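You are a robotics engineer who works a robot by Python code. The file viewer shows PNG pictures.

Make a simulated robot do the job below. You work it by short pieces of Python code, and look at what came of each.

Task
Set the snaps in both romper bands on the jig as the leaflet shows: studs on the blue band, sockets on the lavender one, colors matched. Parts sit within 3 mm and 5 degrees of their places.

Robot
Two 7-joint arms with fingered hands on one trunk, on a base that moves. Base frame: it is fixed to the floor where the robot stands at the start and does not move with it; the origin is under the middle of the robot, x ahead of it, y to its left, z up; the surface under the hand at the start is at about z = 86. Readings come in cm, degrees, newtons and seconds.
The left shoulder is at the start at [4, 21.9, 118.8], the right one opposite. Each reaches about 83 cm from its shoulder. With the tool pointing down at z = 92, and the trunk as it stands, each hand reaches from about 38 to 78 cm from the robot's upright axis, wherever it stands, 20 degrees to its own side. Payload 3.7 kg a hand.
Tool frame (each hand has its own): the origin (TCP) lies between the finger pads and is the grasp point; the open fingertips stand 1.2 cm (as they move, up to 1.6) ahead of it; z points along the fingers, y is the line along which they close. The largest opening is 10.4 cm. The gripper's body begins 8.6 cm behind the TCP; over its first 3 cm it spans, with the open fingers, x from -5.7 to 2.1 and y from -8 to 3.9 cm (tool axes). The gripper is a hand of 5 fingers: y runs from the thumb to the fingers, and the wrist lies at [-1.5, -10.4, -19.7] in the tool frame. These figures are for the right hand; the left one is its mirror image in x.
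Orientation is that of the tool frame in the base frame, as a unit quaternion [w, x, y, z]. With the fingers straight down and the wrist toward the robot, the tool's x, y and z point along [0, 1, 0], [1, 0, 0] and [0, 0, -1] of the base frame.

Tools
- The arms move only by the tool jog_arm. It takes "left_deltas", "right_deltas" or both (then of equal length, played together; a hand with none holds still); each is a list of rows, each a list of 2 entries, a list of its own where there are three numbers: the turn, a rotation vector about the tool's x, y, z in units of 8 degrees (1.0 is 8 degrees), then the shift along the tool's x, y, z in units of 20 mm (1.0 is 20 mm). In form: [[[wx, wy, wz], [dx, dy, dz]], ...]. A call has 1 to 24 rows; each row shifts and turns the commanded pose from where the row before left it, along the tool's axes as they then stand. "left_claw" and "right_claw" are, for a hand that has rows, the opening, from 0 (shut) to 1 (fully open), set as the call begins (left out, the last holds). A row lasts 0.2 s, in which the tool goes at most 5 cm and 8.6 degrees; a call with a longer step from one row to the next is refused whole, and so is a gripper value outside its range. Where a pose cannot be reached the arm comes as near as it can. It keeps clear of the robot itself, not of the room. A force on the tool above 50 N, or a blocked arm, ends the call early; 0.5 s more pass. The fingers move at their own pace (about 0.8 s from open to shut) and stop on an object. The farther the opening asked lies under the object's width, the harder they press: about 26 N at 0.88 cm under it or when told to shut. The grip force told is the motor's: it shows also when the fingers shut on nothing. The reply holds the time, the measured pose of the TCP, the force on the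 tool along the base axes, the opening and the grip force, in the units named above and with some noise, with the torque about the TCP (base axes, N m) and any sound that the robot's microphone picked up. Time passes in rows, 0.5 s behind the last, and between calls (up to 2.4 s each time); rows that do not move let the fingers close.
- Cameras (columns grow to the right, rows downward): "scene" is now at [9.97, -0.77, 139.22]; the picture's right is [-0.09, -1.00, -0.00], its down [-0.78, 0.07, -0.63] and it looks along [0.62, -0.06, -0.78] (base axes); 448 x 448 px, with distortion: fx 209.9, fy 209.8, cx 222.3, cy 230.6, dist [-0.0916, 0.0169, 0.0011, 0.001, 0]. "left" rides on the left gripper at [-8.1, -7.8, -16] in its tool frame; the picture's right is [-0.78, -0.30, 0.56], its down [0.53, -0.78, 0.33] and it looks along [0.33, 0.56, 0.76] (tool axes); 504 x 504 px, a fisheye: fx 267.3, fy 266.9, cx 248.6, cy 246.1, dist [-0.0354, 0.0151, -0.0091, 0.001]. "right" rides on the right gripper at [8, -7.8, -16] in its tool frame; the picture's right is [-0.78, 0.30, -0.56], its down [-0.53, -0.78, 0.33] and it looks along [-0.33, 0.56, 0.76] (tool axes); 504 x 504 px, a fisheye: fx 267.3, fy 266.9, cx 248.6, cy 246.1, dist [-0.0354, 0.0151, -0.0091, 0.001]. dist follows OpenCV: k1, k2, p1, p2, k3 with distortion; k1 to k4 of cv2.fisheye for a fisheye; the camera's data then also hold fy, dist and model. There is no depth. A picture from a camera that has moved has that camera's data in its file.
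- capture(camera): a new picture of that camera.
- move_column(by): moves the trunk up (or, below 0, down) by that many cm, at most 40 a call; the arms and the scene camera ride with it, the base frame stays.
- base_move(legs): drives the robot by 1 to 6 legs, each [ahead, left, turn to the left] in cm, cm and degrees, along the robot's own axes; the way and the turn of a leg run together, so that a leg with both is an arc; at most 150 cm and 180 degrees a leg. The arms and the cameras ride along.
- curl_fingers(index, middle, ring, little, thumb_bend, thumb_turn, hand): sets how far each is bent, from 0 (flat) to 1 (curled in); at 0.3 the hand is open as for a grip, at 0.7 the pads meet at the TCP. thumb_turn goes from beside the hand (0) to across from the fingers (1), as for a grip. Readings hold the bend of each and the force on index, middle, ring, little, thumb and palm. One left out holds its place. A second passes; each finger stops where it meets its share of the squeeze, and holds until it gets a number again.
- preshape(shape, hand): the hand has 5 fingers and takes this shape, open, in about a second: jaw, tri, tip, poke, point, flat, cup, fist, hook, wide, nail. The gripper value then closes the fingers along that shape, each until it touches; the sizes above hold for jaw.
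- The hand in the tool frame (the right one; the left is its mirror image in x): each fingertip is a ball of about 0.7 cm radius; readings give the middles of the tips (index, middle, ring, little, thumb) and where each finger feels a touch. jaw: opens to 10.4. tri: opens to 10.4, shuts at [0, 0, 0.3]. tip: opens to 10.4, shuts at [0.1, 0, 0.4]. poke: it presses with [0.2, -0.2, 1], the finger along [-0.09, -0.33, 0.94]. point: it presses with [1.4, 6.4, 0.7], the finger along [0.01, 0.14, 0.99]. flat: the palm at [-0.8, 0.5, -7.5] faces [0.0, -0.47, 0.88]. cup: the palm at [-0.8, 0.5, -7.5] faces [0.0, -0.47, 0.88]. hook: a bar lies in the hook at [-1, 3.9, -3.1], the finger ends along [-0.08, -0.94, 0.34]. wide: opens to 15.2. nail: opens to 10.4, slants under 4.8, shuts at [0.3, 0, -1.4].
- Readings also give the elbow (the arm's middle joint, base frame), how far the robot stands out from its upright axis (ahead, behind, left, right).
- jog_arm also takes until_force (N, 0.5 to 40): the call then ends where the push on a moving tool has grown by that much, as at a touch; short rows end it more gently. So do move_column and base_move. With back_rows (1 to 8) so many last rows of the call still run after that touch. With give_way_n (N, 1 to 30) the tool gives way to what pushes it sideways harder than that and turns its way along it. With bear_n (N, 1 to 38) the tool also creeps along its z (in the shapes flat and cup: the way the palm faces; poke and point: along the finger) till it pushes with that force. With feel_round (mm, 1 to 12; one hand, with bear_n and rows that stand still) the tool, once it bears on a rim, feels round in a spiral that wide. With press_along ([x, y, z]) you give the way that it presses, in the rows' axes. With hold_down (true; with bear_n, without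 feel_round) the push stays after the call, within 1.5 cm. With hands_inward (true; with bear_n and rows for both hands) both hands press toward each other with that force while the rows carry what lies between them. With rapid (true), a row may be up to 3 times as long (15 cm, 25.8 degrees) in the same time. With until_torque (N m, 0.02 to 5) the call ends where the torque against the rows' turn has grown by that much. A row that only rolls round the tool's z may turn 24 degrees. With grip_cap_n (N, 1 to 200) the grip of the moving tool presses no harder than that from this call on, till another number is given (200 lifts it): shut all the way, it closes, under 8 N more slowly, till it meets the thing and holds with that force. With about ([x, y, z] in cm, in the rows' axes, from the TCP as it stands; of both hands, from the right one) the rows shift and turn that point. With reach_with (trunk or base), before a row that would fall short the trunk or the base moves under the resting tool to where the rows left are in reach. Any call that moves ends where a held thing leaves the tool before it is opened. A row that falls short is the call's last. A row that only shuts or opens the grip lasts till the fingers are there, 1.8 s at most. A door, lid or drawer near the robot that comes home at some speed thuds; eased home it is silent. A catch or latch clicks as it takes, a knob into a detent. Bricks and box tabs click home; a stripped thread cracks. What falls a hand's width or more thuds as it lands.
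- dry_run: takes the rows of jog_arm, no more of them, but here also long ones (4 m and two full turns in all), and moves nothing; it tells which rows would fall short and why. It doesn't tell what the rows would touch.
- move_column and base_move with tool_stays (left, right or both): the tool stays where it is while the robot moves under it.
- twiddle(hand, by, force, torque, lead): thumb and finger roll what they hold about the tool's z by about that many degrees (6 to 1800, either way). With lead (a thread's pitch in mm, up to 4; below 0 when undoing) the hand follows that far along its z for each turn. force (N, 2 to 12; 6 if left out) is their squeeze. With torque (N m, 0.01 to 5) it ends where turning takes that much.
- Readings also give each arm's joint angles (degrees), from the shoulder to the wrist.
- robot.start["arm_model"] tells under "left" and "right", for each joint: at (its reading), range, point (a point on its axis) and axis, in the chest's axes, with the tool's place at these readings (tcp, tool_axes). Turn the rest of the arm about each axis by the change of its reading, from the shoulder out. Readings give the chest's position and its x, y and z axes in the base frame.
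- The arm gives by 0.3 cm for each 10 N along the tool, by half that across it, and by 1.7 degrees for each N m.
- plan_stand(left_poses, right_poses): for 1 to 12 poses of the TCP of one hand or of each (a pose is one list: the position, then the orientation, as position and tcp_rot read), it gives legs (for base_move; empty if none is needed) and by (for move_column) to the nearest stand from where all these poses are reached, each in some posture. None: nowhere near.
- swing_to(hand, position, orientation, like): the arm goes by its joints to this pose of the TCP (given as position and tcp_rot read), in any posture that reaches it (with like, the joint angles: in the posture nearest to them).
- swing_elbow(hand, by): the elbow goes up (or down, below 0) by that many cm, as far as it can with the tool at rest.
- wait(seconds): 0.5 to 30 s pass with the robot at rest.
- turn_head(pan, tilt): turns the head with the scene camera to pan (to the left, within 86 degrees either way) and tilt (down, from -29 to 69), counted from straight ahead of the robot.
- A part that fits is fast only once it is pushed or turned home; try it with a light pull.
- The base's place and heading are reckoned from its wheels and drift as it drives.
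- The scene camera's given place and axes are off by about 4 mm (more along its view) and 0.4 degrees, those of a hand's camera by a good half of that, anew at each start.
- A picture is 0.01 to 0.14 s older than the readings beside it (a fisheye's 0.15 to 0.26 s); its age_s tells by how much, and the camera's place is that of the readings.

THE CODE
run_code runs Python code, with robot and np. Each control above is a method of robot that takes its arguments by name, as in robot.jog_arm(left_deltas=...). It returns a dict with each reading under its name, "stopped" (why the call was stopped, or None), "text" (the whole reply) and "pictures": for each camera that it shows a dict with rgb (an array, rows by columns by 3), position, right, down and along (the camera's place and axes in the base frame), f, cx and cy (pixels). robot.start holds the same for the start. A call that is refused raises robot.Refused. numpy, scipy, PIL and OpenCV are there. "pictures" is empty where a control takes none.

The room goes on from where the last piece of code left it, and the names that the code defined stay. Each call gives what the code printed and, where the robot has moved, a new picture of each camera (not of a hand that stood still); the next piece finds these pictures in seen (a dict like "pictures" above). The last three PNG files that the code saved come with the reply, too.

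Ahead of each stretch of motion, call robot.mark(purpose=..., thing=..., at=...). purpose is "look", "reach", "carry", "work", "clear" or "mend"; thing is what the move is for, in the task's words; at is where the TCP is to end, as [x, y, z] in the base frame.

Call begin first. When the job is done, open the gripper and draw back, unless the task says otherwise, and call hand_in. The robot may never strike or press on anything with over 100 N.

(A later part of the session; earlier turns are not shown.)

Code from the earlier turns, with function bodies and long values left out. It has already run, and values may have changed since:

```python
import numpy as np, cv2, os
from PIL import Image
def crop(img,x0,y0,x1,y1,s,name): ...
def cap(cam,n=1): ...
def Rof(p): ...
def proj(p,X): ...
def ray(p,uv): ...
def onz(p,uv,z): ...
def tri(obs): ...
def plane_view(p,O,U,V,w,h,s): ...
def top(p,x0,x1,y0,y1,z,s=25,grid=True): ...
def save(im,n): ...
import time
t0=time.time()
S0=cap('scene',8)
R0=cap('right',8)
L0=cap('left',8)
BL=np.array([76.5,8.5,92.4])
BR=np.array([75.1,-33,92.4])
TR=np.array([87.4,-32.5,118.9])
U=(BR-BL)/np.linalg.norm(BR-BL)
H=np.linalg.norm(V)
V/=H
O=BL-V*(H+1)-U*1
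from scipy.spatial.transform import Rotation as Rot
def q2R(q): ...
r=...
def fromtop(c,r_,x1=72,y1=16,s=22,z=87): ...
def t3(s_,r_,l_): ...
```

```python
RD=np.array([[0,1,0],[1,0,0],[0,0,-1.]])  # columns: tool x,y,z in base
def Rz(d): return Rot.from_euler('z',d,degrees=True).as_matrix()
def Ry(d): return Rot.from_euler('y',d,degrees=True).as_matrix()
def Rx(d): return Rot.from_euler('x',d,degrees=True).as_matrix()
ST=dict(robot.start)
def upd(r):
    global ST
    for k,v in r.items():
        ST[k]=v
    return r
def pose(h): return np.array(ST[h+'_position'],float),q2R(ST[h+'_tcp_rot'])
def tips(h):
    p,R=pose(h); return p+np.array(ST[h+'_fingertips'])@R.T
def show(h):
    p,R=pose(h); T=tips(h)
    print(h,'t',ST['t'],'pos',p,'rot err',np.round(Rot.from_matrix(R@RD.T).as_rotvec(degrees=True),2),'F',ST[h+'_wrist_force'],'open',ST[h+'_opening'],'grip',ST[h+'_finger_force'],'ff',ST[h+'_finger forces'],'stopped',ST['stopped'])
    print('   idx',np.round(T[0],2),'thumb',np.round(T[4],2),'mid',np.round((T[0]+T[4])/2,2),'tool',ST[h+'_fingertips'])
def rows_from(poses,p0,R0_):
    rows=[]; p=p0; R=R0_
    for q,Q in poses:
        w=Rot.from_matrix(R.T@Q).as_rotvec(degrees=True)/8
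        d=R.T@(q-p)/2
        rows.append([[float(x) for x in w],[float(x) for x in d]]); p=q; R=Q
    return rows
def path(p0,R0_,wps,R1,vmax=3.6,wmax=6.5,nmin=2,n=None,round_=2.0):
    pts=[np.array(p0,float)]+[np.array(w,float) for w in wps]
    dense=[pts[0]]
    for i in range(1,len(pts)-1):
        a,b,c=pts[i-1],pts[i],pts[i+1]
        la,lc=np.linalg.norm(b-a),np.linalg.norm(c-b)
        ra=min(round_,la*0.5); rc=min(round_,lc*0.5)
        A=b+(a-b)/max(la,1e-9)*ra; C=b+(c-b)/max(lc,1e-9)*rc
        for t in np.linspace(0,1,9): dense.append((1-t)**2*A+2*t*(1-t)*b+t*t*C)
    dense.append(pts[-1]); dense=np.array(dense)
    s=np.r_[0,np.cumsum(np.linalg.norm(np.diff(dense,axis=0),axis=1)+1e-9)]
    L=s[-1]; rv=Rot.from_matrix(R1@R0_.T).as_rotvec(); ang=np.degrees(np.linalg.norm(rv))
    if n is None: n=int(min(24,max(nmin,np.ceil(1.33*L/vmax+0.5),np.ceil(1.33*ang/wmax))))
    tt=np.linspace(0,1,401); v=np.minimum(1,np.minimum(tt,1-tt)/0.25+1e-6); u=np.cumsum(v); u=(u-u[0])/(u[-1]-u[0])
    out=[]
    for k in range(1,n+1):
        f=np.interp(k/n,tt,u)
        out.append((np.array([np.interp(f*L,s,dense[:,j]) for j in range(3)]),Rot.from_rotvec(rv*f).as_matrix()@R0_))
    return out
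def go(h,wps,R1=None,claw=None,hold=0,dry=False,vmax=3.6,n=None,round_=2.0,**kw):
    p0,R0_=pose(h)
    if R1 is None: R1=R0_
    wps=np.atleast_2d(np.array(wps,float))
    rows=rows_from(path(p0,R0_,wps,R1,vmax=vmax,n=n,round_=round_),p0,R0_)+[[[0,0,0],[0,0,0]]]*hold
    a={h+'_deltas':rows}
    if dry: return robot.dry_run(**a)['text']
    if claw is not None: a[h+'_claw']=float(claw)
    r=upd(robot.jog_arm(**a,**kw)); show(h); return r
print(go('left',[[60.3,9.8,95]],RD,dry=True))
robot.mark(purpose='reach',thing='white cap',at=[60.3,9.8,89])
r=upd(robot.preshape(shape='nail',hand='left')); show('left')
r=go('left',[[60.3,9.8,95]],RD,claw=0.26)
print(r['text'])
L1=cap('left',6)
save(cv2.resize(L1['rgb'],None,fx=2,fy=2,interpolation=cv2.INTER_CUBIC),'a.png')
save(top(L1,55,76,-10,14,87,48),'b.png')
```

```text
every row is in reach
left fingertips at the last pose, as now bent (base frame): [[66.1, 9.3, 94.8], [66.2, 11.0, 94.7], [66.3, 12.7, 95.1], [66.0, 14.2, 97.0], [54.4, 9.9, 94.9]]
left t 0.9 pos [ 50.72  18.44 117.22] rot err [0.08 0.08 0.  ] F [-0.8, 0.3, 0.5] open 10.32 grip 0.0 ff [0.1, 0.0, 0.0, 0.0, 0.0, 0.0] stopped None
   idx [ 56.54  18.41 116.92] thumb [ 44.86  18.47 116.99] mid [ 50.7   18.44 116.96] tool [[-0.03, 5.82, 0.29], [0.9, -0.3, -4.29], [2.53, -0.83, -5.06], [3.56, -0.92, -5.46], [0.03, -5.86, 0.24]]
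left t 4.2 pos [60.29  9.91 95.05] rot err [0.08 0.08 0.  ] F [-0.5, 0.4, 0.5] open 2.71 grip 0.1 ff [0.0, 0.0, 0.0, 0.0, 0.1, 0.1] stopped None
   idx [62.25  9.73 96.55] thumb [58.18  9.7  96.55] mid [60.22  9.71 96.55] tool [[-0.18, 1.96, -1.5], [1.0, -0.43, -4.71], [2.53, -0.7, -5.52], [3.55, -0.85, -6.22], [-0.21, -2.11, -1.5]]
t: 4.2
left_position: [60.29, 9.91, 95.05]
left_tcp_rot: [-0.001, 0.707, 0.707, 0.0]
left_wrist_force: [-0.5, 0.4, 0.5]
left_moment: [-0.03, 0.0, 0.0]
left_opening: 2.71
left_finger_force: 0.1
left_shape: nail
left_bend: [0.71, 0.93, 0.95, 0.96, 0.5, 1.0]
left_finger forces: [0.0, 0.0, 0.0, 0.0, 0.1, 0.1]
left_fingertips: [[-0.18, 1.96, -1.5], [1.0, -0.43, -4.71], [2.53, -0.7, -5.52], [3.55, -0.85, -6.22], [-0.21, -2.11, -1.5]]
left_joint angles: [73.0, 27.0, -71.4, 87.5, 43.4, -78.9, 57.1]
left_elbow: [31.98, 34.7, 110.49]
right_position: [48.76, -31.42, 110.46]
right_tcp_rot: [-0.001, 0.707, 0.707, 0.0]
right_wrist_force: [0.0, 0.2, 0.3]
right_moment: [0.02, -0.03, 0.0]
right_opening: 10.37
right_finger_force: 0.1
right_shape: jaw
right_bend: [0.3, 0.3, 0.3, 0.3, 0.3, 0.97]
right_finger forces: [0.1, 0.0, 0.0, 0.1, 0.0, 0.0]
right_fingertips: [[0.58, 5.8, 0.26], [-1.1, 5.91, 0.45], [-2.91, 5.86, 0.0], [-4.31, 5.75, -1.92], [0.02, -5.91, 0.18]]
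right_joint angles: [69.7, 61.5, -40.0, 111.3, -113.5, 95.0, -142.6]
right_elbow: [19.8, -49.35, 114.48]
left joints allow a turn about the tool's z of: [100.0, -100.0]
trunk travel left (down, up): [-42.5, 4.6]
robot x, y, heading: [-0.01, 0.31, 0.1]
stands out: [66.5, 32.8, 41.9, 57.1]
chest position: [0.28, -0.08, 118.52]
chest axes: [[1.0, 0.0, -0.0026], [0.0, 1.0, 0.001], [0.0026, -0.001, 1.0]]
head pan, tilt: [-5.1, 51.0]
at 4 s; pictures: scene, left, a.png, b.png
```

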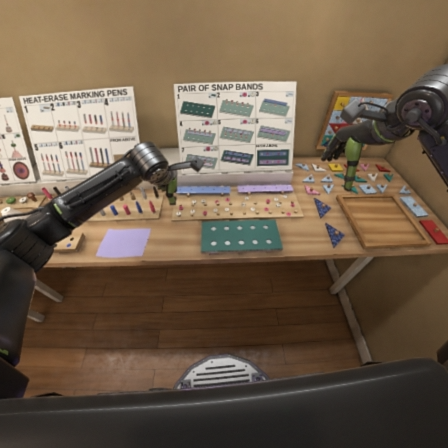

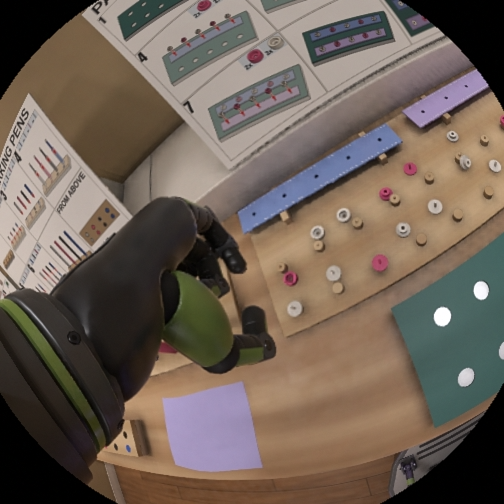

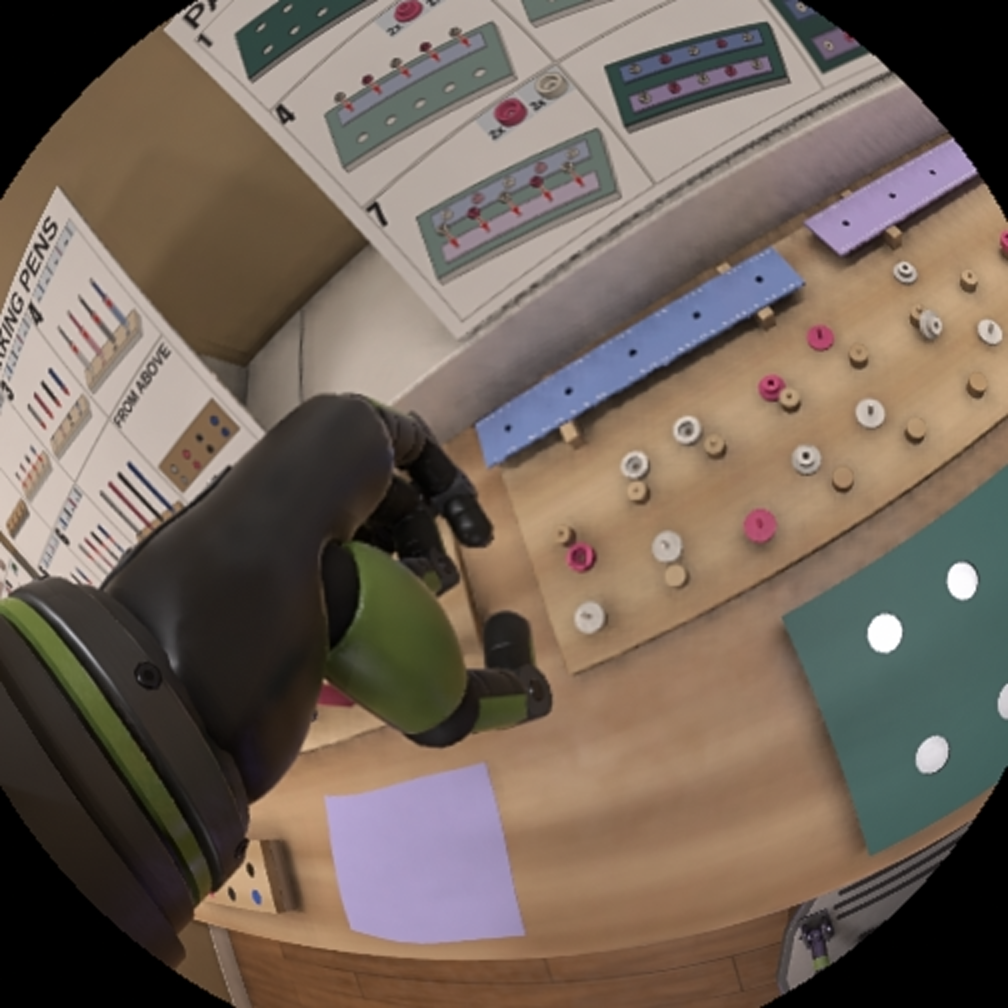

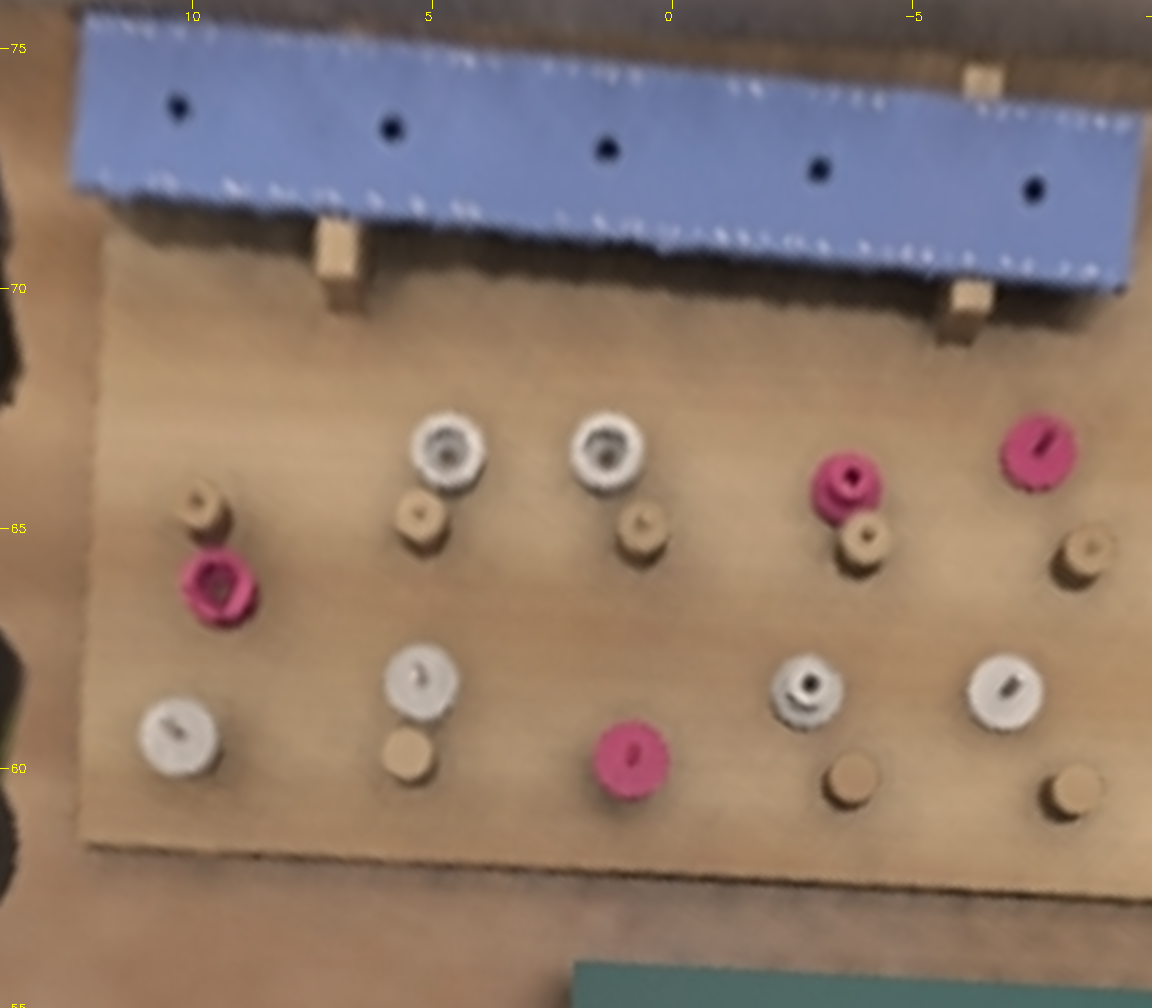

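```python
crop(L1['rgb'],150,0,430,150,4.5,'a.png')
im=L1['rgb'].copy()
big=cv2.resize(im[200:390,170:340],None,fx=6,fy=6,interpolation=cv2.INTER_CUBIC)
for T in tips('left')[[0,4]]:
    uv=proj(L1,T)[0]; d=np.linalg.norm(T-L1['position'])
    c=((uv-[170,200]+0.5)*6-0.5).astype(int); cv2.circle(big,tuple(int(x) for x in c),int(0.7/d*267*6),(0,255,0),1)
save(big,'b.png')
crop(L1['rgb'],370,100,504,250,8,'c.png')
p,R=pose('left'); print((L1['position']-p)@R, Rof(L1)@R)
```

```text
[ -8.0173547   -7.7226453  -16.01044888] [[-0.77528906 -0.29701094  0.55752463]
 [ 0.53563306 -0.77683306  0.33105705]
 [ 0.33472285  0.55517715  0.76138971]]
at 4 s; pictures: a.png, b.png, c.png
```

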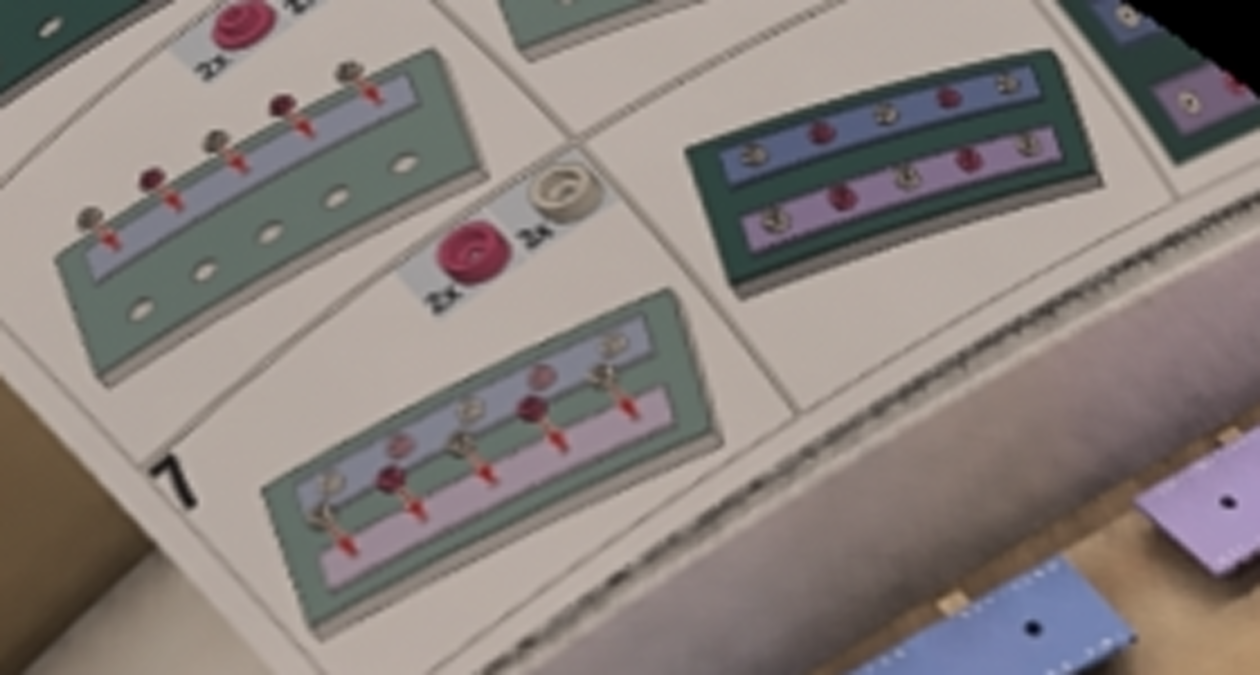

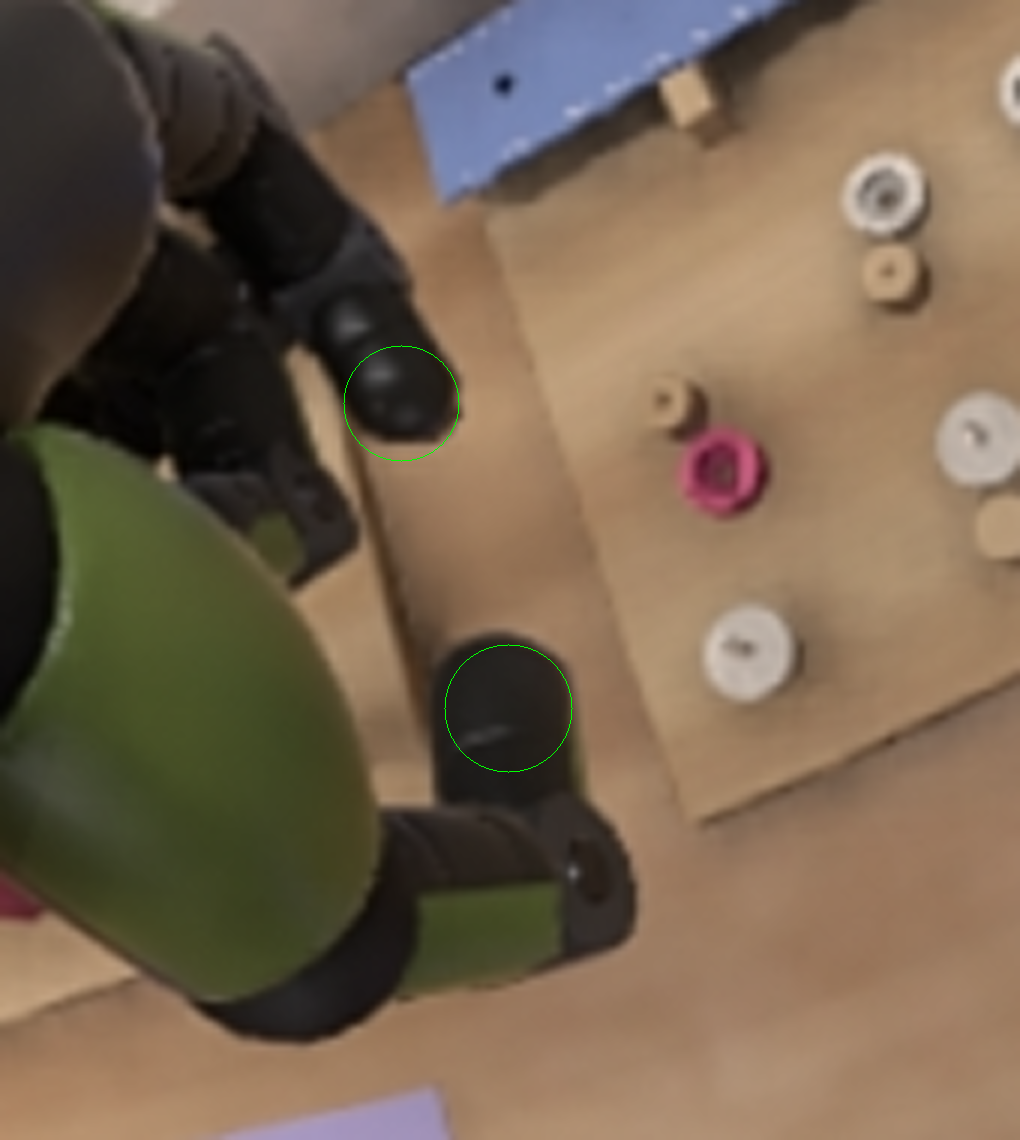

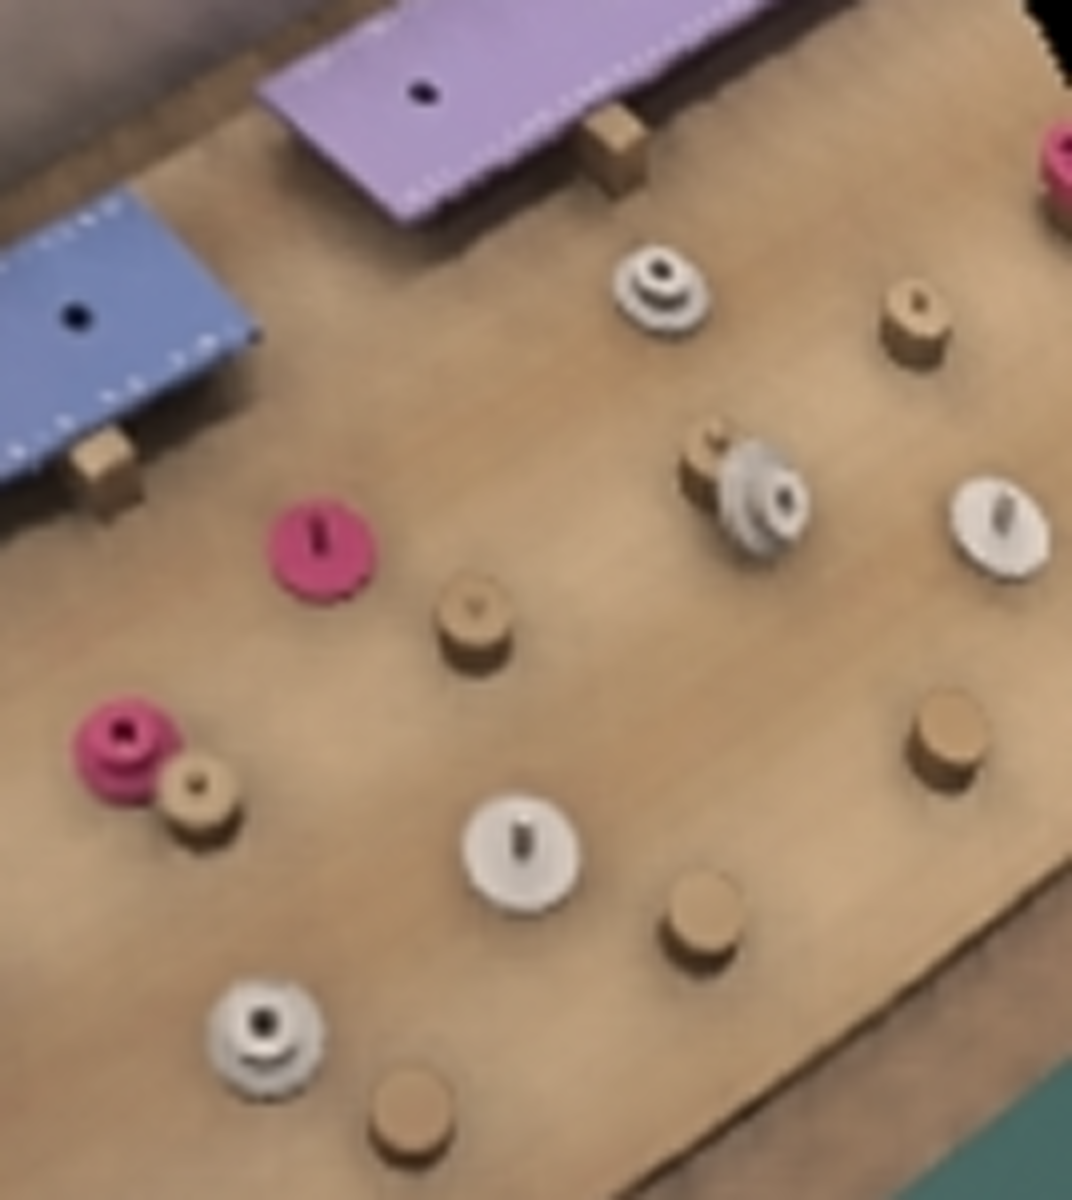

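```python
def onplane_tool(p,h,uv,xt):
    P_,R=pose(h); o=(p['position']-P_)@R; r=ray(p,uv)[0]@R
    return np.round(o+r*(xt-o[0])/r[0],2)
f=lambda a:(np.array(a)+0.5)/6-0.5+[170,200]
for nm,a,xt in [('th joint',(590,872),-1.1),('th joint outer',(635,910),-0.9),('th tip end',(500,633),-0.2),('idx joint',(365,270),-0.9),('idx nail',(458,400),-0.2),('idx end',(410,440),-0.2),('idx pip',(215,90),-1.0),('mid joint',(310,500),0.3),('mid joint2',(355,535),0.5)]:
    print(nm,onplane_tool(L1,'left',f(a),xt))
S1=cap('scene',8); R1=cap('right',6)
crop(S1['rgb'],130,135,230,225,10,'a.png')
print(proj(R1,tips('left')))
crop(R1['rgb'],0,40,120,170,8,'b.png')
g=np.clip((L1['f32'][215:370,190:300]/255)**0.5*300,0,255).astype(np.uint8)
save(cv2.resize(g,None,fx=7,fy=7,interpolation=cv2.INTER_CUBIC),'c.png')
```

```text
th joint [-1.1  -4.46 -2.7 ]
th joint outer [-0.9  -4.78 -1.68]
th tip end [-0.2  -1.09 -1.08]
idx joint [-0.9   3.01 -2.65]
idx nail [-0.2   2.47 -0.08]
idx end [-0.2   1.38 -1.63]
idx pip [-1.    4.58 -4.89]
mid joint [ 0.3   0.39 -3.27]
mid joint2 [ 0.5   0.3  -2.28]
[[ 17.724849    90.66079202]
 [  2.85024117  80.99429864]
 [ -2.6680967   75.04262844]
 [ -6.06655528  70.28558335]
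 [ -0.75436492 104.76368145]]
at 4 s; pictures: a.png, b.png, c.png
```

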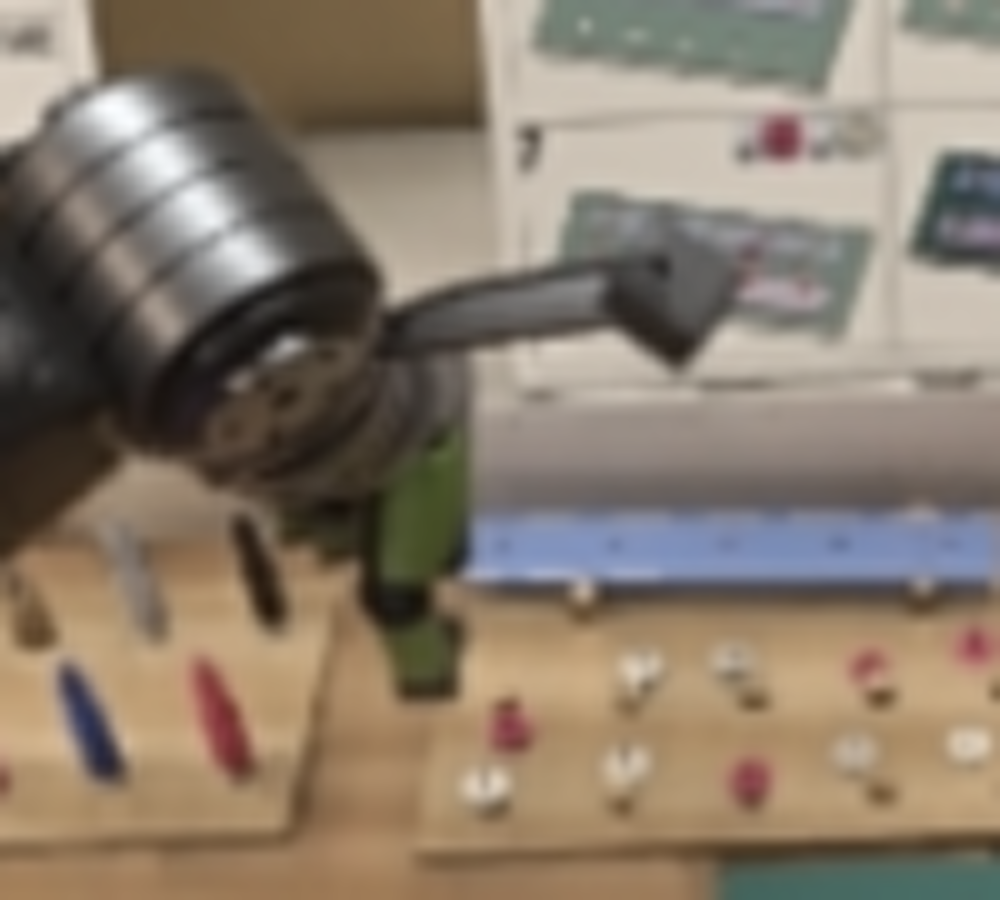

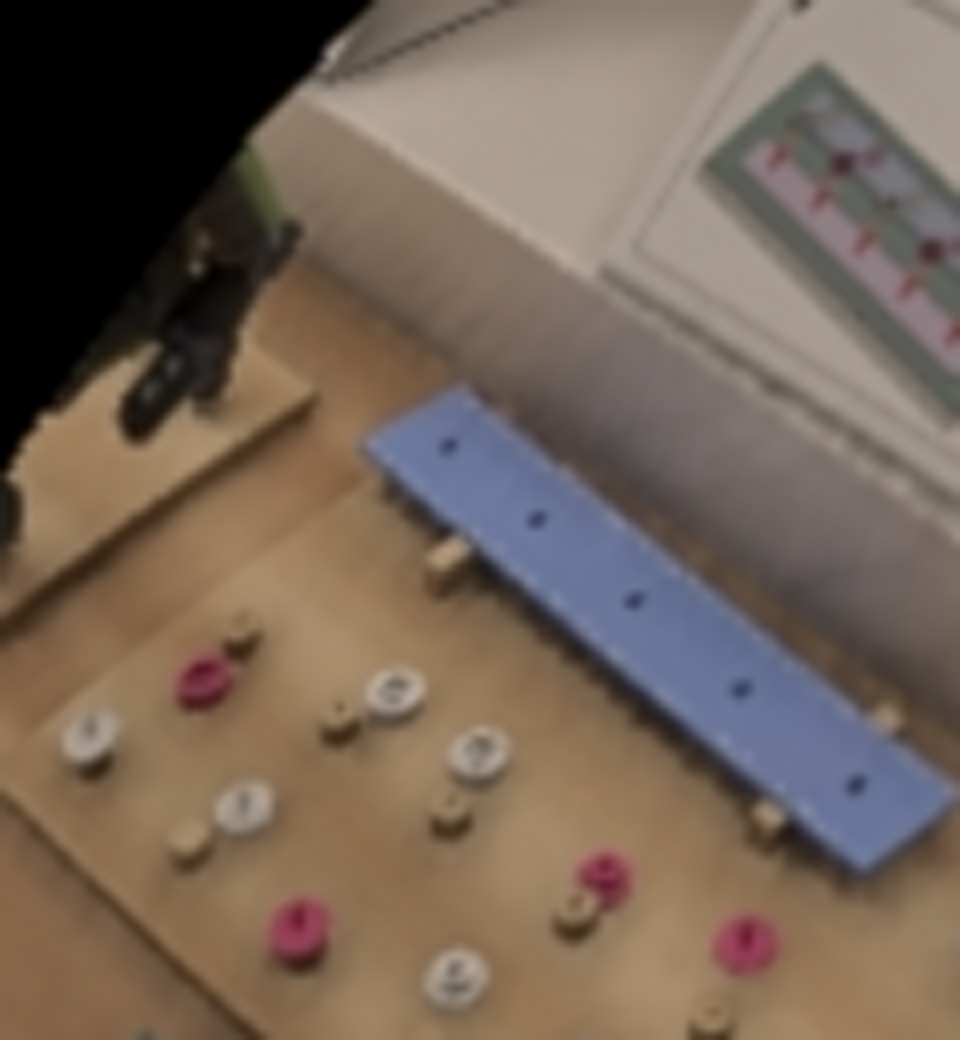

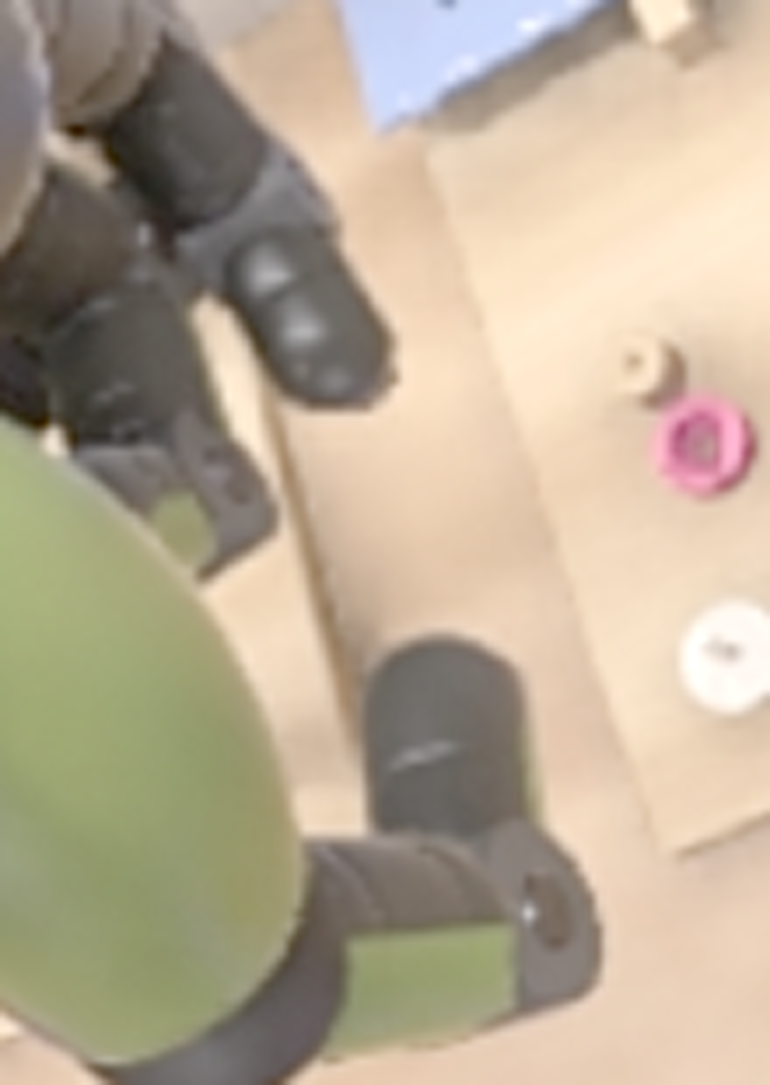

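```python
from scipy.optimize import least_squares
from scipy.ndimage import map_coordinates
def samp(p,X):
    uv=proj(p,X.reshape(-1,3)); im=p['f32']
    out=np.stack([map_coordinates(im[...,c],[uv[:,1],uv[:,0]],order=1,mode='nearest') for c in range(3)],1)
    return out.reshape(X.shape[:-1]+(3,))
def score(rgb,kind):
    R_,G,B=rgb[...,0],rgb[...,1],rgb[...,2]
    if kind=='white': return (B-0.62*R_)
    if kind=='pink': return (0.8*R_-G)
    if kind=='die': return R_
    if kind=='hole': return -(R_+G+B)/3
    if kind=='lum': return (R_+G+B)/3
def circ(p,X,r,kind,span=0.3,it=4,ang=None,fixr=False):
    X=np.array(X,float).copy()
    a=np.radians(np.arange(0,360,7.5) if ang is None else ang); D=np.stack([np.cos(a),np.sin(a),0*a],1)
    for k in range(it):
        rr=np.linspace(max(r-span,0.02),r+span,41)
        s=score(samp(p,X+D[:,None,:]*rr[None,:,None]),kind)
        g=-np.gradient(s,axis=1); g=cv2.GaussianBlur(g,(9,1),2.0,borderType=cv2.BORDER_REPLICATE)
        gm=g.max(1,keepdims=True); w=np.clip(g-0.5*gm,0,None)
        re=(w*rr).sum(1)/np.maximum(w.sum(1),1e-9); W=np.clip(gm[:,0]/max(np.median(gm),1e-9),0,1)
        E=D[:,:2]*re[:,None]
        f=least_squares(lambda q:W*(np.linalg.norm(E-q[:2],axis=1)-(r if fixr else q[2])),[0,0,r],loss='cauchy',f_scale=0.025)
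        X[:2]+=f.x[:2]; rf=f.x[2]
        if k>=1: span=min(span,0.22)
    return X,rf,float(np.median(np.abs(f.fun)))
def blob(p,X,kind,rad=0.5,it=4):
    X=np.array(X,float).copy(); g=np.linspace(-rad,rad,31); gx,gy=np.meshgrid(g,g); m=np.hypot(gx,gy)<=rad
    for k in range(it):
        s=score(samp(p,X+np.stack([gx,gy,0*gx],-1)),kind)
        lo=np.median(s[m&(np.hypot(gx,gy)>0.8*rad)]); hi=s[m].max()
        w=np.clip(s-lo-0.3*(hi-lo),0,None)*m
        X[0]+=(w*gx).sum()/w.sum(); X[1]+=(w*gy).sum()/w.sum()
    return X,hi-lo
F={}  # name: [X, kind, r]
for i in range(5):
    F['B%d'%i]=[np.array([52.7-0.2*i,-1.56-4.2*i,87.4]),'die',0.83]
    F['F%d'%i]=[np.array([46.75-0.2*i,-1.3-4.2*i,87.4]),'die',0.83]
    F['hb%d'%i]=[np.array([72.5-0.41*i,9.8-4.18*i,88.2]),'hole',0.2]
    F['hl%d'%i]=[np.array([70.7-0.24*i,-13.2-4.2*i,88.2]),'hole',0.2]
for n,x,y,z,k in [('cw1',60.2,9.9,87.9,'white'),('cw2',61.7,5.2,87,'white'),('cp1',59.8,0.8,87.9,'pink'),('cw3',61.45,-6.8,87,'white'),('cp2',66.4,-7.5,87,'pink'),('cw4',60.75,-15.7,87,'white'),('cp3',60.3,-20.4,87,'pink'),('cw5',65,-25.2,87,'white'),('cw6',66.3,-29,87,'white'),('cp4',57.3,-27.6,87,'pink'),
  ('kp1',63.7,9.4,87.2,'pink'),('kw1',66.5,4.7,87.2,'white'),('kw2',66.5,1.35,87.2,'white'),('kw3',62,-25.2,87.2,'white'),('kp2',61.4,-30.2,87.2,'pink'),
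  ('sw1',61.55,-2.8,87,'white'),('sw2',66.5,-14.4,87,'white'),('sp1',65.7,-3.6,87,'pink'),('sp2',63.4,-21.6,88.1,'pink')]:
    F[n]=[np.array([x,y,z],float),k,0.77]
def detect(p,names=None,shift=(0,0,0),maxang=56,verbose=False):
    out={}
    for n in (names or F):
        X,k,r=F[n]; X=X+np.array(shift)
        d=(X-p['position']); d/=np.linalg.norm(d)
        uv=proj(p,X)[0]
        if np.degrees(np.arccos(d@p['along']))>maxang or min(uv)<10 or max(uv)>p['rgb'].shape[0]-11: continue
        if k=='hole':
            Y,c=blob(p,X,k,0.75); Y,c=blob(p,Y,k,0.5); ok=c>20; e=c; rf=0
        else:
            Y,rf,e=circ(p,X,r,k,span=0.45,it=5); ok=(abs(rf-r)<0.12 and e<0.05)
        if verbose: print(n,np.round(Y,2),round(rf,2),round(e,3),ok)
        if ok and np.linalg.norm(Y-X)<0.9: out[n]=proj(p,Y)[0]
    return out
oL1=detect(L1,maxang=60,verbose=True)
oL0=detect(L0,shift=(0.2,-0.1,0),maxang=60); oR0=detect(R0,shift=(0.1,0.5,0),maxang=60)
print(list(oL0),list(oR0))
for n in F:
    o=[(p,d[n]) for p,d in((L0,oL0),(L1,oL1),(R0,oR0)) if n in d]
    if len(o)>1:
        X,e=tri(o); print(n,np.round(X,2),[list(x) for x in e])
```

```text
B0 [52.78 -1.65 87.4 ] 0.81 0.007 True
F0 [46.89 -1.35 87.4 ] 0.78 0.013 True
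hb0 [72.71  9.87 88.2 ] 0 92.969 True
hl0 [ 70.92 -14.03  88.2 ] 0 124.222 True
B1 [52.54 -5.92 87.4 ] 0.78 0.011 True
hb1 [72.28  5.64 88.2 ] 0 117.89 True
hl1 [ 70.7  -18.31  88.2 ] 0 112.921 True
hb2 [71.89  1.37 88.2 ] 0 113.855 True
hl2 [ 70.5  -22.58  88.2 ] 0 111.471 True
hb3 [71.47 -2.82 88.2 ] 0 108.296 True
hb4 [71.07 -7.07 88.2 ] 0 120.243 True
cw1 [60.36  9.98 87.9 ] 0.76 0.008 True
cw2 [61.81  5.23 87.  ] 0.75 0.007 True
cp1 [59.88  0.89 87.9 ] 0.76 0.008 True
cw3 [61.59 -6.94 87.  ] 0.76 0.006 True
cp2 [66.57 -7.62 87.  ] 0.77 0.018 True
kp1 [63.68  9.39 87.2 ] 0.79 0.028 True
kw1 [66.52  4.66 87.2 ] 0.74 0.009 True
kw2 [66.51  1.37 87.2 ] 0.74 0.01 True
sw1 [61.61 -2.81 87.  ] 0.72 0.01 True
sw2 [ 66.74 -14.83  87.  ] 0.73 0.011 True
sp1 [65.83 -3.63 87.  ] 0.72 0.017 True
['B0', 'F0', 'hb0', 'hl0', 'B1', 'F1', 'hb1', 'hl1', 'B2', 'F2', 'hb2', 'hl2', 'B3', 'hb3', 'hl3', 'hb4', 'hl4', 'cw1', 'cw2', 'cp1', 'cw3', 'cp2', 'cw4', 'cp3', 'cw5', 'cw6', 'kp1', 'kw1', 'kw2', 'kw3', 'sw1', 'sw2', 'sp1', 'sp2'] ['B0', 'hb0', 'hl0', 'B1', 'F1', 'hb1', 'hl1', 'B2', 'F2', 'hb2', 'hl2', 'B3', 'F3', 'hb3', 'hl3', 'B4', 'F4', 'hb4', 'hl4', 'cw1', 'cw2', 'cp1', 'cw3', 'cp2', 'cw4', 'cp3', 'cw5', 'cw6', 'cp4', 'kp1', 'kw1', 'kw2', 'kw3', 'kp2', 'sw1', 'sw2', 'sp1', 'sp2']
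B0 [52.79 -1.49 88.05] [[np.float64(0.8), np.float64(0.8)], [np.float64(-0.7), np.float64(0.2)], [np.float64(0.7), np.float64(-0.8)]]
F0 [47.14 -1.17 88.29] [[np.float64(0.4), np.float64(-0.0)], [np.float64(-0.7), np.float64(0.0)]]
hb0 [72.28  9.76 88.73] [[np.float64(0.7), np.float64(0.7)], [np.float64(-0.6), np.float64(0.1)], [np.float64(0.6), np.float64(-0.5)]]
hl0 [ 70.46 -13.57  88.79] [[np.float64(0.7), np.float64(0.9)], [np.float64(-0.4), np.float64(0.1)], [np.float64(0.8), np.float64(-0.9)]]
B1 [52.55 -5.65 88.07] [[np.float64(0.7), np.float64(0.7)], [np.float64(-0.5), np.float64(0.3)], [np.float64(0.6), np.float64(-0.8)]]
F1 [46.84 -5.33 88.05] [[np.float64(0.4), np.float64(0.8)], [np.float64(0.5), np.float64(-0.8)]]
hb1 [71.83  5.61 88.74] [[np.float64(0.7), np.float64(0.8)], [np.float64(-0.5), np.float64(0.2)], [np.float64(0.7), np.float64(-0.7)]]
hl1 [ 70.33 -17.7   88.68] [[np.float64(0.5), np.float64(1.0)], [np.float64(0.9), np.float64(-0.9)]]
B2 [52.32 -9.77 88.08] [[np.float64(0.4), np.float64(0.8)], [np.float64(0.6), np.float64(-0.9)]]
F2 [46.58 -9.49 88.1 ] [[np.float64(0.4), np.float64(0.8)], [np.float64(0.6), np.float64(-0.9)]]
hb2 [71.46  1.48 88.72] [[np.float64(0.8), np.float64(0.7)], [np.float64(-0.7), np.float64(0.4)], [np.float64(0.7), np.float64(-0.7)]]
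hl2 [ 70.05 -21.85  88.76] [[np.float64(0.5), np.float64(1.0)], [np.float64(0.9), np.float64(-0.9)]]
B3 [ 52.1  -13.9   88.11] [[np.float64(0.5), np.float64(0.9)], [np.float64(0.7), np.float64(-1.0)]]
hb3 [71.07 -2.65 88.72] [[np.float64(0.7), np.float64(0.7)], [np.float64(-0.6), np.float64(0.2)], [np.float64(0.7), np.float64(-0.7)]]
hl3 [ 69.84 -26.    88.76] [[np.float64(0.5), np.float64(1.0)], [np.float64(0.9), np.float64(-0.9)]]
hb4 [70.66 -6.78 88.74] [[np.float64(0.8), np.float64(0.8)], [np.float64(-0.6), np.float64(0.2)], [np.float64(0.8), np.float64(-0.8)]]
hl4 [ 69.61 -30.16  88.76] [[np.float64(0.5), np.float64(1.0)], [np.float64(1.0), np.float64(-1.0)]]
cw1 [60.23  9.9  88.34] [[np.float64(0.7), np.float64(0.8)], [np.float64(-0.7), np.float64(0.2)], [np.float64(0.7), np.float64(-0.6)]]
cw2 [61.59  5.21 87.65] [[np.float64(0.8), np.float64(0.9)], [np.float64(-0.8), np.float64(0.2)], [np.float64(0.7), np.float64(-0.7)]]
cp1 [59.76  0.98 88.32] [[np.float64(0.7), np.float64(0.8)], [np.float64(-0.6), np.float64(0.3)], [np.float64(0.7), np.float64(-0.8)]]
cw3 [61.34 -6.63 87.7 ] [[np.float64(0.7), np.float64(0.8)], [np.float64(-0.5), np.float64(0.2)], [np.float64(0.7), np.float64(-0.9)]]
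cp2 [66.23 -7.32 87.6 ] [[np.float64(0.8), np.float64(0.8)], [np.float64(-0.5), np.float64(0.3)], [np.float64(0.7), np.float64(-0.8)]]
cw4 [ 60.69 -15.5   87.71] [[np.float64(0.5), np.float64(1.0)], [np.float64(0.8), np.float64(-1.0)]]
cp3 [ 60.26 -20.21  87.59] [[np.float64(0.5), np.float64(0.9)], [np.float64(0.8), np.float64(-0.9)]]
cw5 [ 64.86 -24.92  87.66] [[np.float64(0.5), np.float64(1.0)], [np.float64(0.9), np.float64(-1.0)]]
cw6 [ 66.12 -28.63  87.68] [[np.float64(0.5), np.float64(0.9)], [np.float64(0.9), np.float64(-0.9)]]
kp1 [63.5   9.32 87.52] [[np.float64(0.5), np.float64(0.7)], [np.float64(-0.2), np.float64(0.4)], [np.float64(0.7), np.float64(-0.8)]]
kw1 [66.16  4.66 87.88] [[np.float64(0.8), np.float64(0.8)], [np.float64(-0.8), np.float64(0.1)], [np.float64(0.7), np.float64(-0.6)]]
kw2 [66.14  1.45 87.91] [[np.float64(0.7), np.float64(0.7)], [np.float64(-0.8), np.float64(0.1)], [np.float64(0.6), np.float64(-0.6)]]
kw3 [ 61.76 -24.83  87.92] [[np.float64(0.5), np.float64(1.1)], [np.float64(1.0), np.float64(-1.1)]]
sw1 [61.4  -2.62 87.61] [[np.float64(0.8), np.float64(0.8)], [np.float64(-0.7), np.float64(0.3)], [np.float64(0.7), np.float64(-0.8)]]
sw2 [ 66.37 -14.32  87.65] [[np.float64(0.7), np.float64(0.8)], [np.float64(-0.4), np.float64(0.2)], [np.float64(0.8), np.float64(-0.9)]]
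sp1 [65.52 -3.42 87.64] [[np.float64(0.7), np.float64(0.6)], [np.float64(-0.7), np.float64(0.1)], [np.float64(0.5), np.float64(-0.5)]]
sp2 [ 63.36 -21.4   88.42] [[np.float64(0.5), np.float64(0.9)], [np.float64(0.8), np.float64(-0.9)]]
at 4 s; pictures: none, as the robot has not moved
```

```python
np.set_printoptions(suppress=True,precision=3,linewidth=170)
OBS=[]  # (cam, pic, {name:uv}, epoch)
MO={'left':np.zeros(6),'right':np.zeros(6)}   # in camera axes: trans cm, rot deg
def corr(p,m):
    R=Rof(p); q=dict(p); q['position']=p['position']+m[:3]@R
    R2=Rot.from_rotvec(m[3:],degrees=True).as_matrix().T@R
    q['right'],q['down'],q['along']=R2; return q
def C(p): return corr(p,MO[p['cam']]+p.get('dp',0))
for p_,c in((L0,'left'),(L1,'left'),(R0,'right'),(R1,'right')): p_['cam']=c
OBS=[(L0,oL0),(L1,oL1),(R0,oR0)]
GROUPS=[['B%d'%i for i in range(5)]+['F%d'%i for i in range(5)],['cw2','cw3','cw4','cw5','cw6','cp2','cp3','cp4'],['hb%d'%i for i in range(5)]+['hl%d'%i for i in range(5)],['sw1','sw2','sp1'],['kw1','kw2','kw3']]
def ba(verbose=True):
    names=[n for n in F if any(n in o for p,o in OBS)]; ix={n:i for i,n in enumerate(names)}
    x0=np.r_[MO['left'],MO['right'],np.concatenate([p.get('dp',np.zeros(6)) for p,o in OBS]),np.concatenate([F[n][0] for n in names])]
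    no=len(OBS); X0=np.array([F[n][0] for n in names])
    def res(x):
        m={'left':x[:6],'right':x[6:12]}; dp=x[12:12+6*no].reshape(no,6); X=x[12+6*no:].reshape(-1,3)
        r=[x[:12]/np.tile([.2,.2,.25,.25,.25,.25],2),(dp/np.array([.03,.03,.03,.06,.06,.06])).ravel(),((X-X0)/3).ravel()]
        for k,(p,o) in enumerate(OBS):
            ns=[n for n in o if n in ix]
            e=(proj(corr(p,m[p['cam']]+dp[k]),X[[ix[n] for n in ns]])-np.array([o[n] for n in ns])).ravel()/0.15
            r.append(np.sign(e)*np.sqrt(4*np.log1p(e*e/4)))
        for g in GROUPS:
            z=np.array([X[ix[n],2] for n in g if n in ix]); r.append((z-z.mean())/0.03)
        return np.concatenate(r)
    f=least_squares(res,x0,x_scale=0.1,max_nfev=40); x=f.x
    MO['left']=x[:6]; MO['right']=x[6:12]
    for k,(p,o) in enumerate(OBS): p['dp']=x[12+6*k:18+6*k]
    for n in names: F[n][0]=x[12+6*no:].reshape(-1,3)[ix[n]].copy()
    sd=np.sqrt(np.diag(np.linalg.inv(f.jac.T@f.jac)))
    if verbose:
        print('cost',2*f.cost,len(f.fun)-len(x)); print('L',MO['left'],sd[:6]); print('R',MO['right'],sd[6:12])
        print('rms',[round(float(np.sqrt(np.mean([(proj(C(p),F[n][0])[0]-o[n])**2 for n in o if n in ix]))),2) for p,o in OBS])
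    return {n:sd[12+6*no:].reshape(-1,3)[ix[n]] for n in names}
sd=ba()
OBS=[(p,detect(C(p),maxang=60)) for p,o in OBS]
sd=ba()
for n in F: print(n,F[n][0],sd.get(n))
def R2q(R):
    q=Rot.from_matrix(R).as_quat(); return [float(q[3]),float(q[0]),float(q[1]),float(q[2])]
def PP(x,y,z,yaw): return [x,y,z]+R2q(Rz(yaw)@RD)
lp=[PP(66.3,4.7,87,-80),PP(66.3,1.4,87,-80),PP(66.3,-7.4,87,-80),PP(63.6,9.3,87,-80),PP(71.6,1.4,88,0),PP(46.8,-1.3,87,0),PP(46.2,-18,87,-30),PP(46.8,-1.3,92,-45)]
rp=[PP(66.2,-29,87,70),PP(65,-25,87,70),PP(66.4,-14.5,87,70),PP(70.2,-22,88,0),PP(46,-18,87,0),PP(46.8,-1.3,87,30),PP(46,-18,92,45)]
print(robot.plan_stand(left_poses=lp,right_poses=rp)['text'])
```

```text
cost 43.703546545198115 218
L [ 0.025  0.075  0.167 -0.035  0.146  0.265] [0.149 0.153 0.165 0.144 0.102 0.132]
R [ 0.098 -0.011 -0.03  -0.188  0.067  0.039] [0.155 0.151 0.168 0.156 0.134 0.15 ]
rms [0.08, 0.05, 0.08]
cost 44.176976433515804 222
L [ 0.015  0.07   0.13  -0.041  0.13   0.278] [0.149 0.152 0.165 0.143 0.098 0.131]
R [ 0.095 -0.012 -0.059 -0.179  0.069  0.046] [0.155 0.151 0.168 0.155 0.133 0.149]
rms [0.07, 0.05, 0.09]
B0 [52.726 -1.449 87.781] [0.164 0.146 0.172]
F0 [46.959 -1.133 87.786] [0.165 0.146 0.172]
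hb0 [72.317  9.755 88.471] [0.181 0.163 0.181]
hl0 [ 70.457 -13.66   88.461] [0.167 0.158 0.18 ]
B1 [52.48  -5.625 87.783] [0.162 0.145 0.172]
F1 [46.728 -5.303 87.787] [0.163 0.146 0.172]
hb1 [71.87   5.608 88.47 ] [0.177 0.161 0.181]
hl1 [ 70.22  -17.834  88.462] [0.168 0.159 0.18 ]
B2 [52.228 -9.79  87.79 ] [0.162 0.146 0.173]
F2 [46.466 -9.478 87.794] [0.162 0.145 0.173]
hb2 [71.471  1.443 88.462] [0.173 0.159 0.181]
hl2 [ 69.986 -21.997  88.473] [0.169 0.161 0.18 ]
B3 [ 51.998 -13.946  87.793] [0.162 0.146 0.173]
F3 [ 46.25  -13.631  87.788] [0.162 0.146 0.174]
hb3 [71.064 -2.68  88.453] [0.17  0.158 0.181]
hl3 [ 69.747 -26.167  88.471] [0.173 0.163 0.181]
B4 [ 51.758 -18.114  87.788] [0.163 0.147 0.174]
F4 [ 45.995 -17.795  87.788] [0.163 0.147 0.174]
hb4 [70.651 -6.839 88.454] [0.168 0.157 0.18 ]
hl4 [ 69.506 -30.345  88.47 ] [0.176 0.166 0.181]
cw1 [60.228  9.941 88.128] [0.175 0.153 0.18 ]
cw2 [61.591  5.248 87.365] [0.171 0.152 0.178]
cp1 [59.746  1.002 88.038] [0.167 0.149 0.179]
cw3 [61.32  -6.65  87.365] [0.164 0.149 0.177]
cp2 [66.194 -7.35  87.337] [0.167 0.153 0.178]
cw4 [ 60.628 -15.584  87.372] [0.164 0.15  0.178]
cp3 [ 60.144 -20.319  87.346] [0.165 0.152 0.179]
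cw5 [ 64.767 -25.075  87.361] [0.171 0.158 0.179]
cw6 [ 66.027 -28.809  87.364] [0.175 0.162 0.179]
cp4 [ 57.149 -27.503  87.359] [0.168 0.155 0.179]
kp1 [63.503  9.356 87.364] [0.179 0.156 0.193]
kw1 [66.164  4.669 87.62 ] [0.173 0.155 0.181]
kw2 [66.139  1.451 87.621] [0.171 0.154 0.181]
kw3 [ 61.65  -24.967  87.619] [0.168 0.156 0.181]
kp2 [ 61.295 -30.219  87.149] [1.364 0.477 2.639]
sw1 [61.377 -2.624 87.309] [0.165 0.149 0.178]
sw2 [ 66.345 -14.409  87.31 ] [0.166 0.154 0.178]
sp1 [65.514 -3.441 87.31 ] [0.168 0.152 0.179]
sp2 [ 63.27  -21.529  88.136] [0.169 0.154 0.188]
legs: [[22.5, -7.5, 0.0]]
by: -40.0
at 4 s; pictures: scene
```

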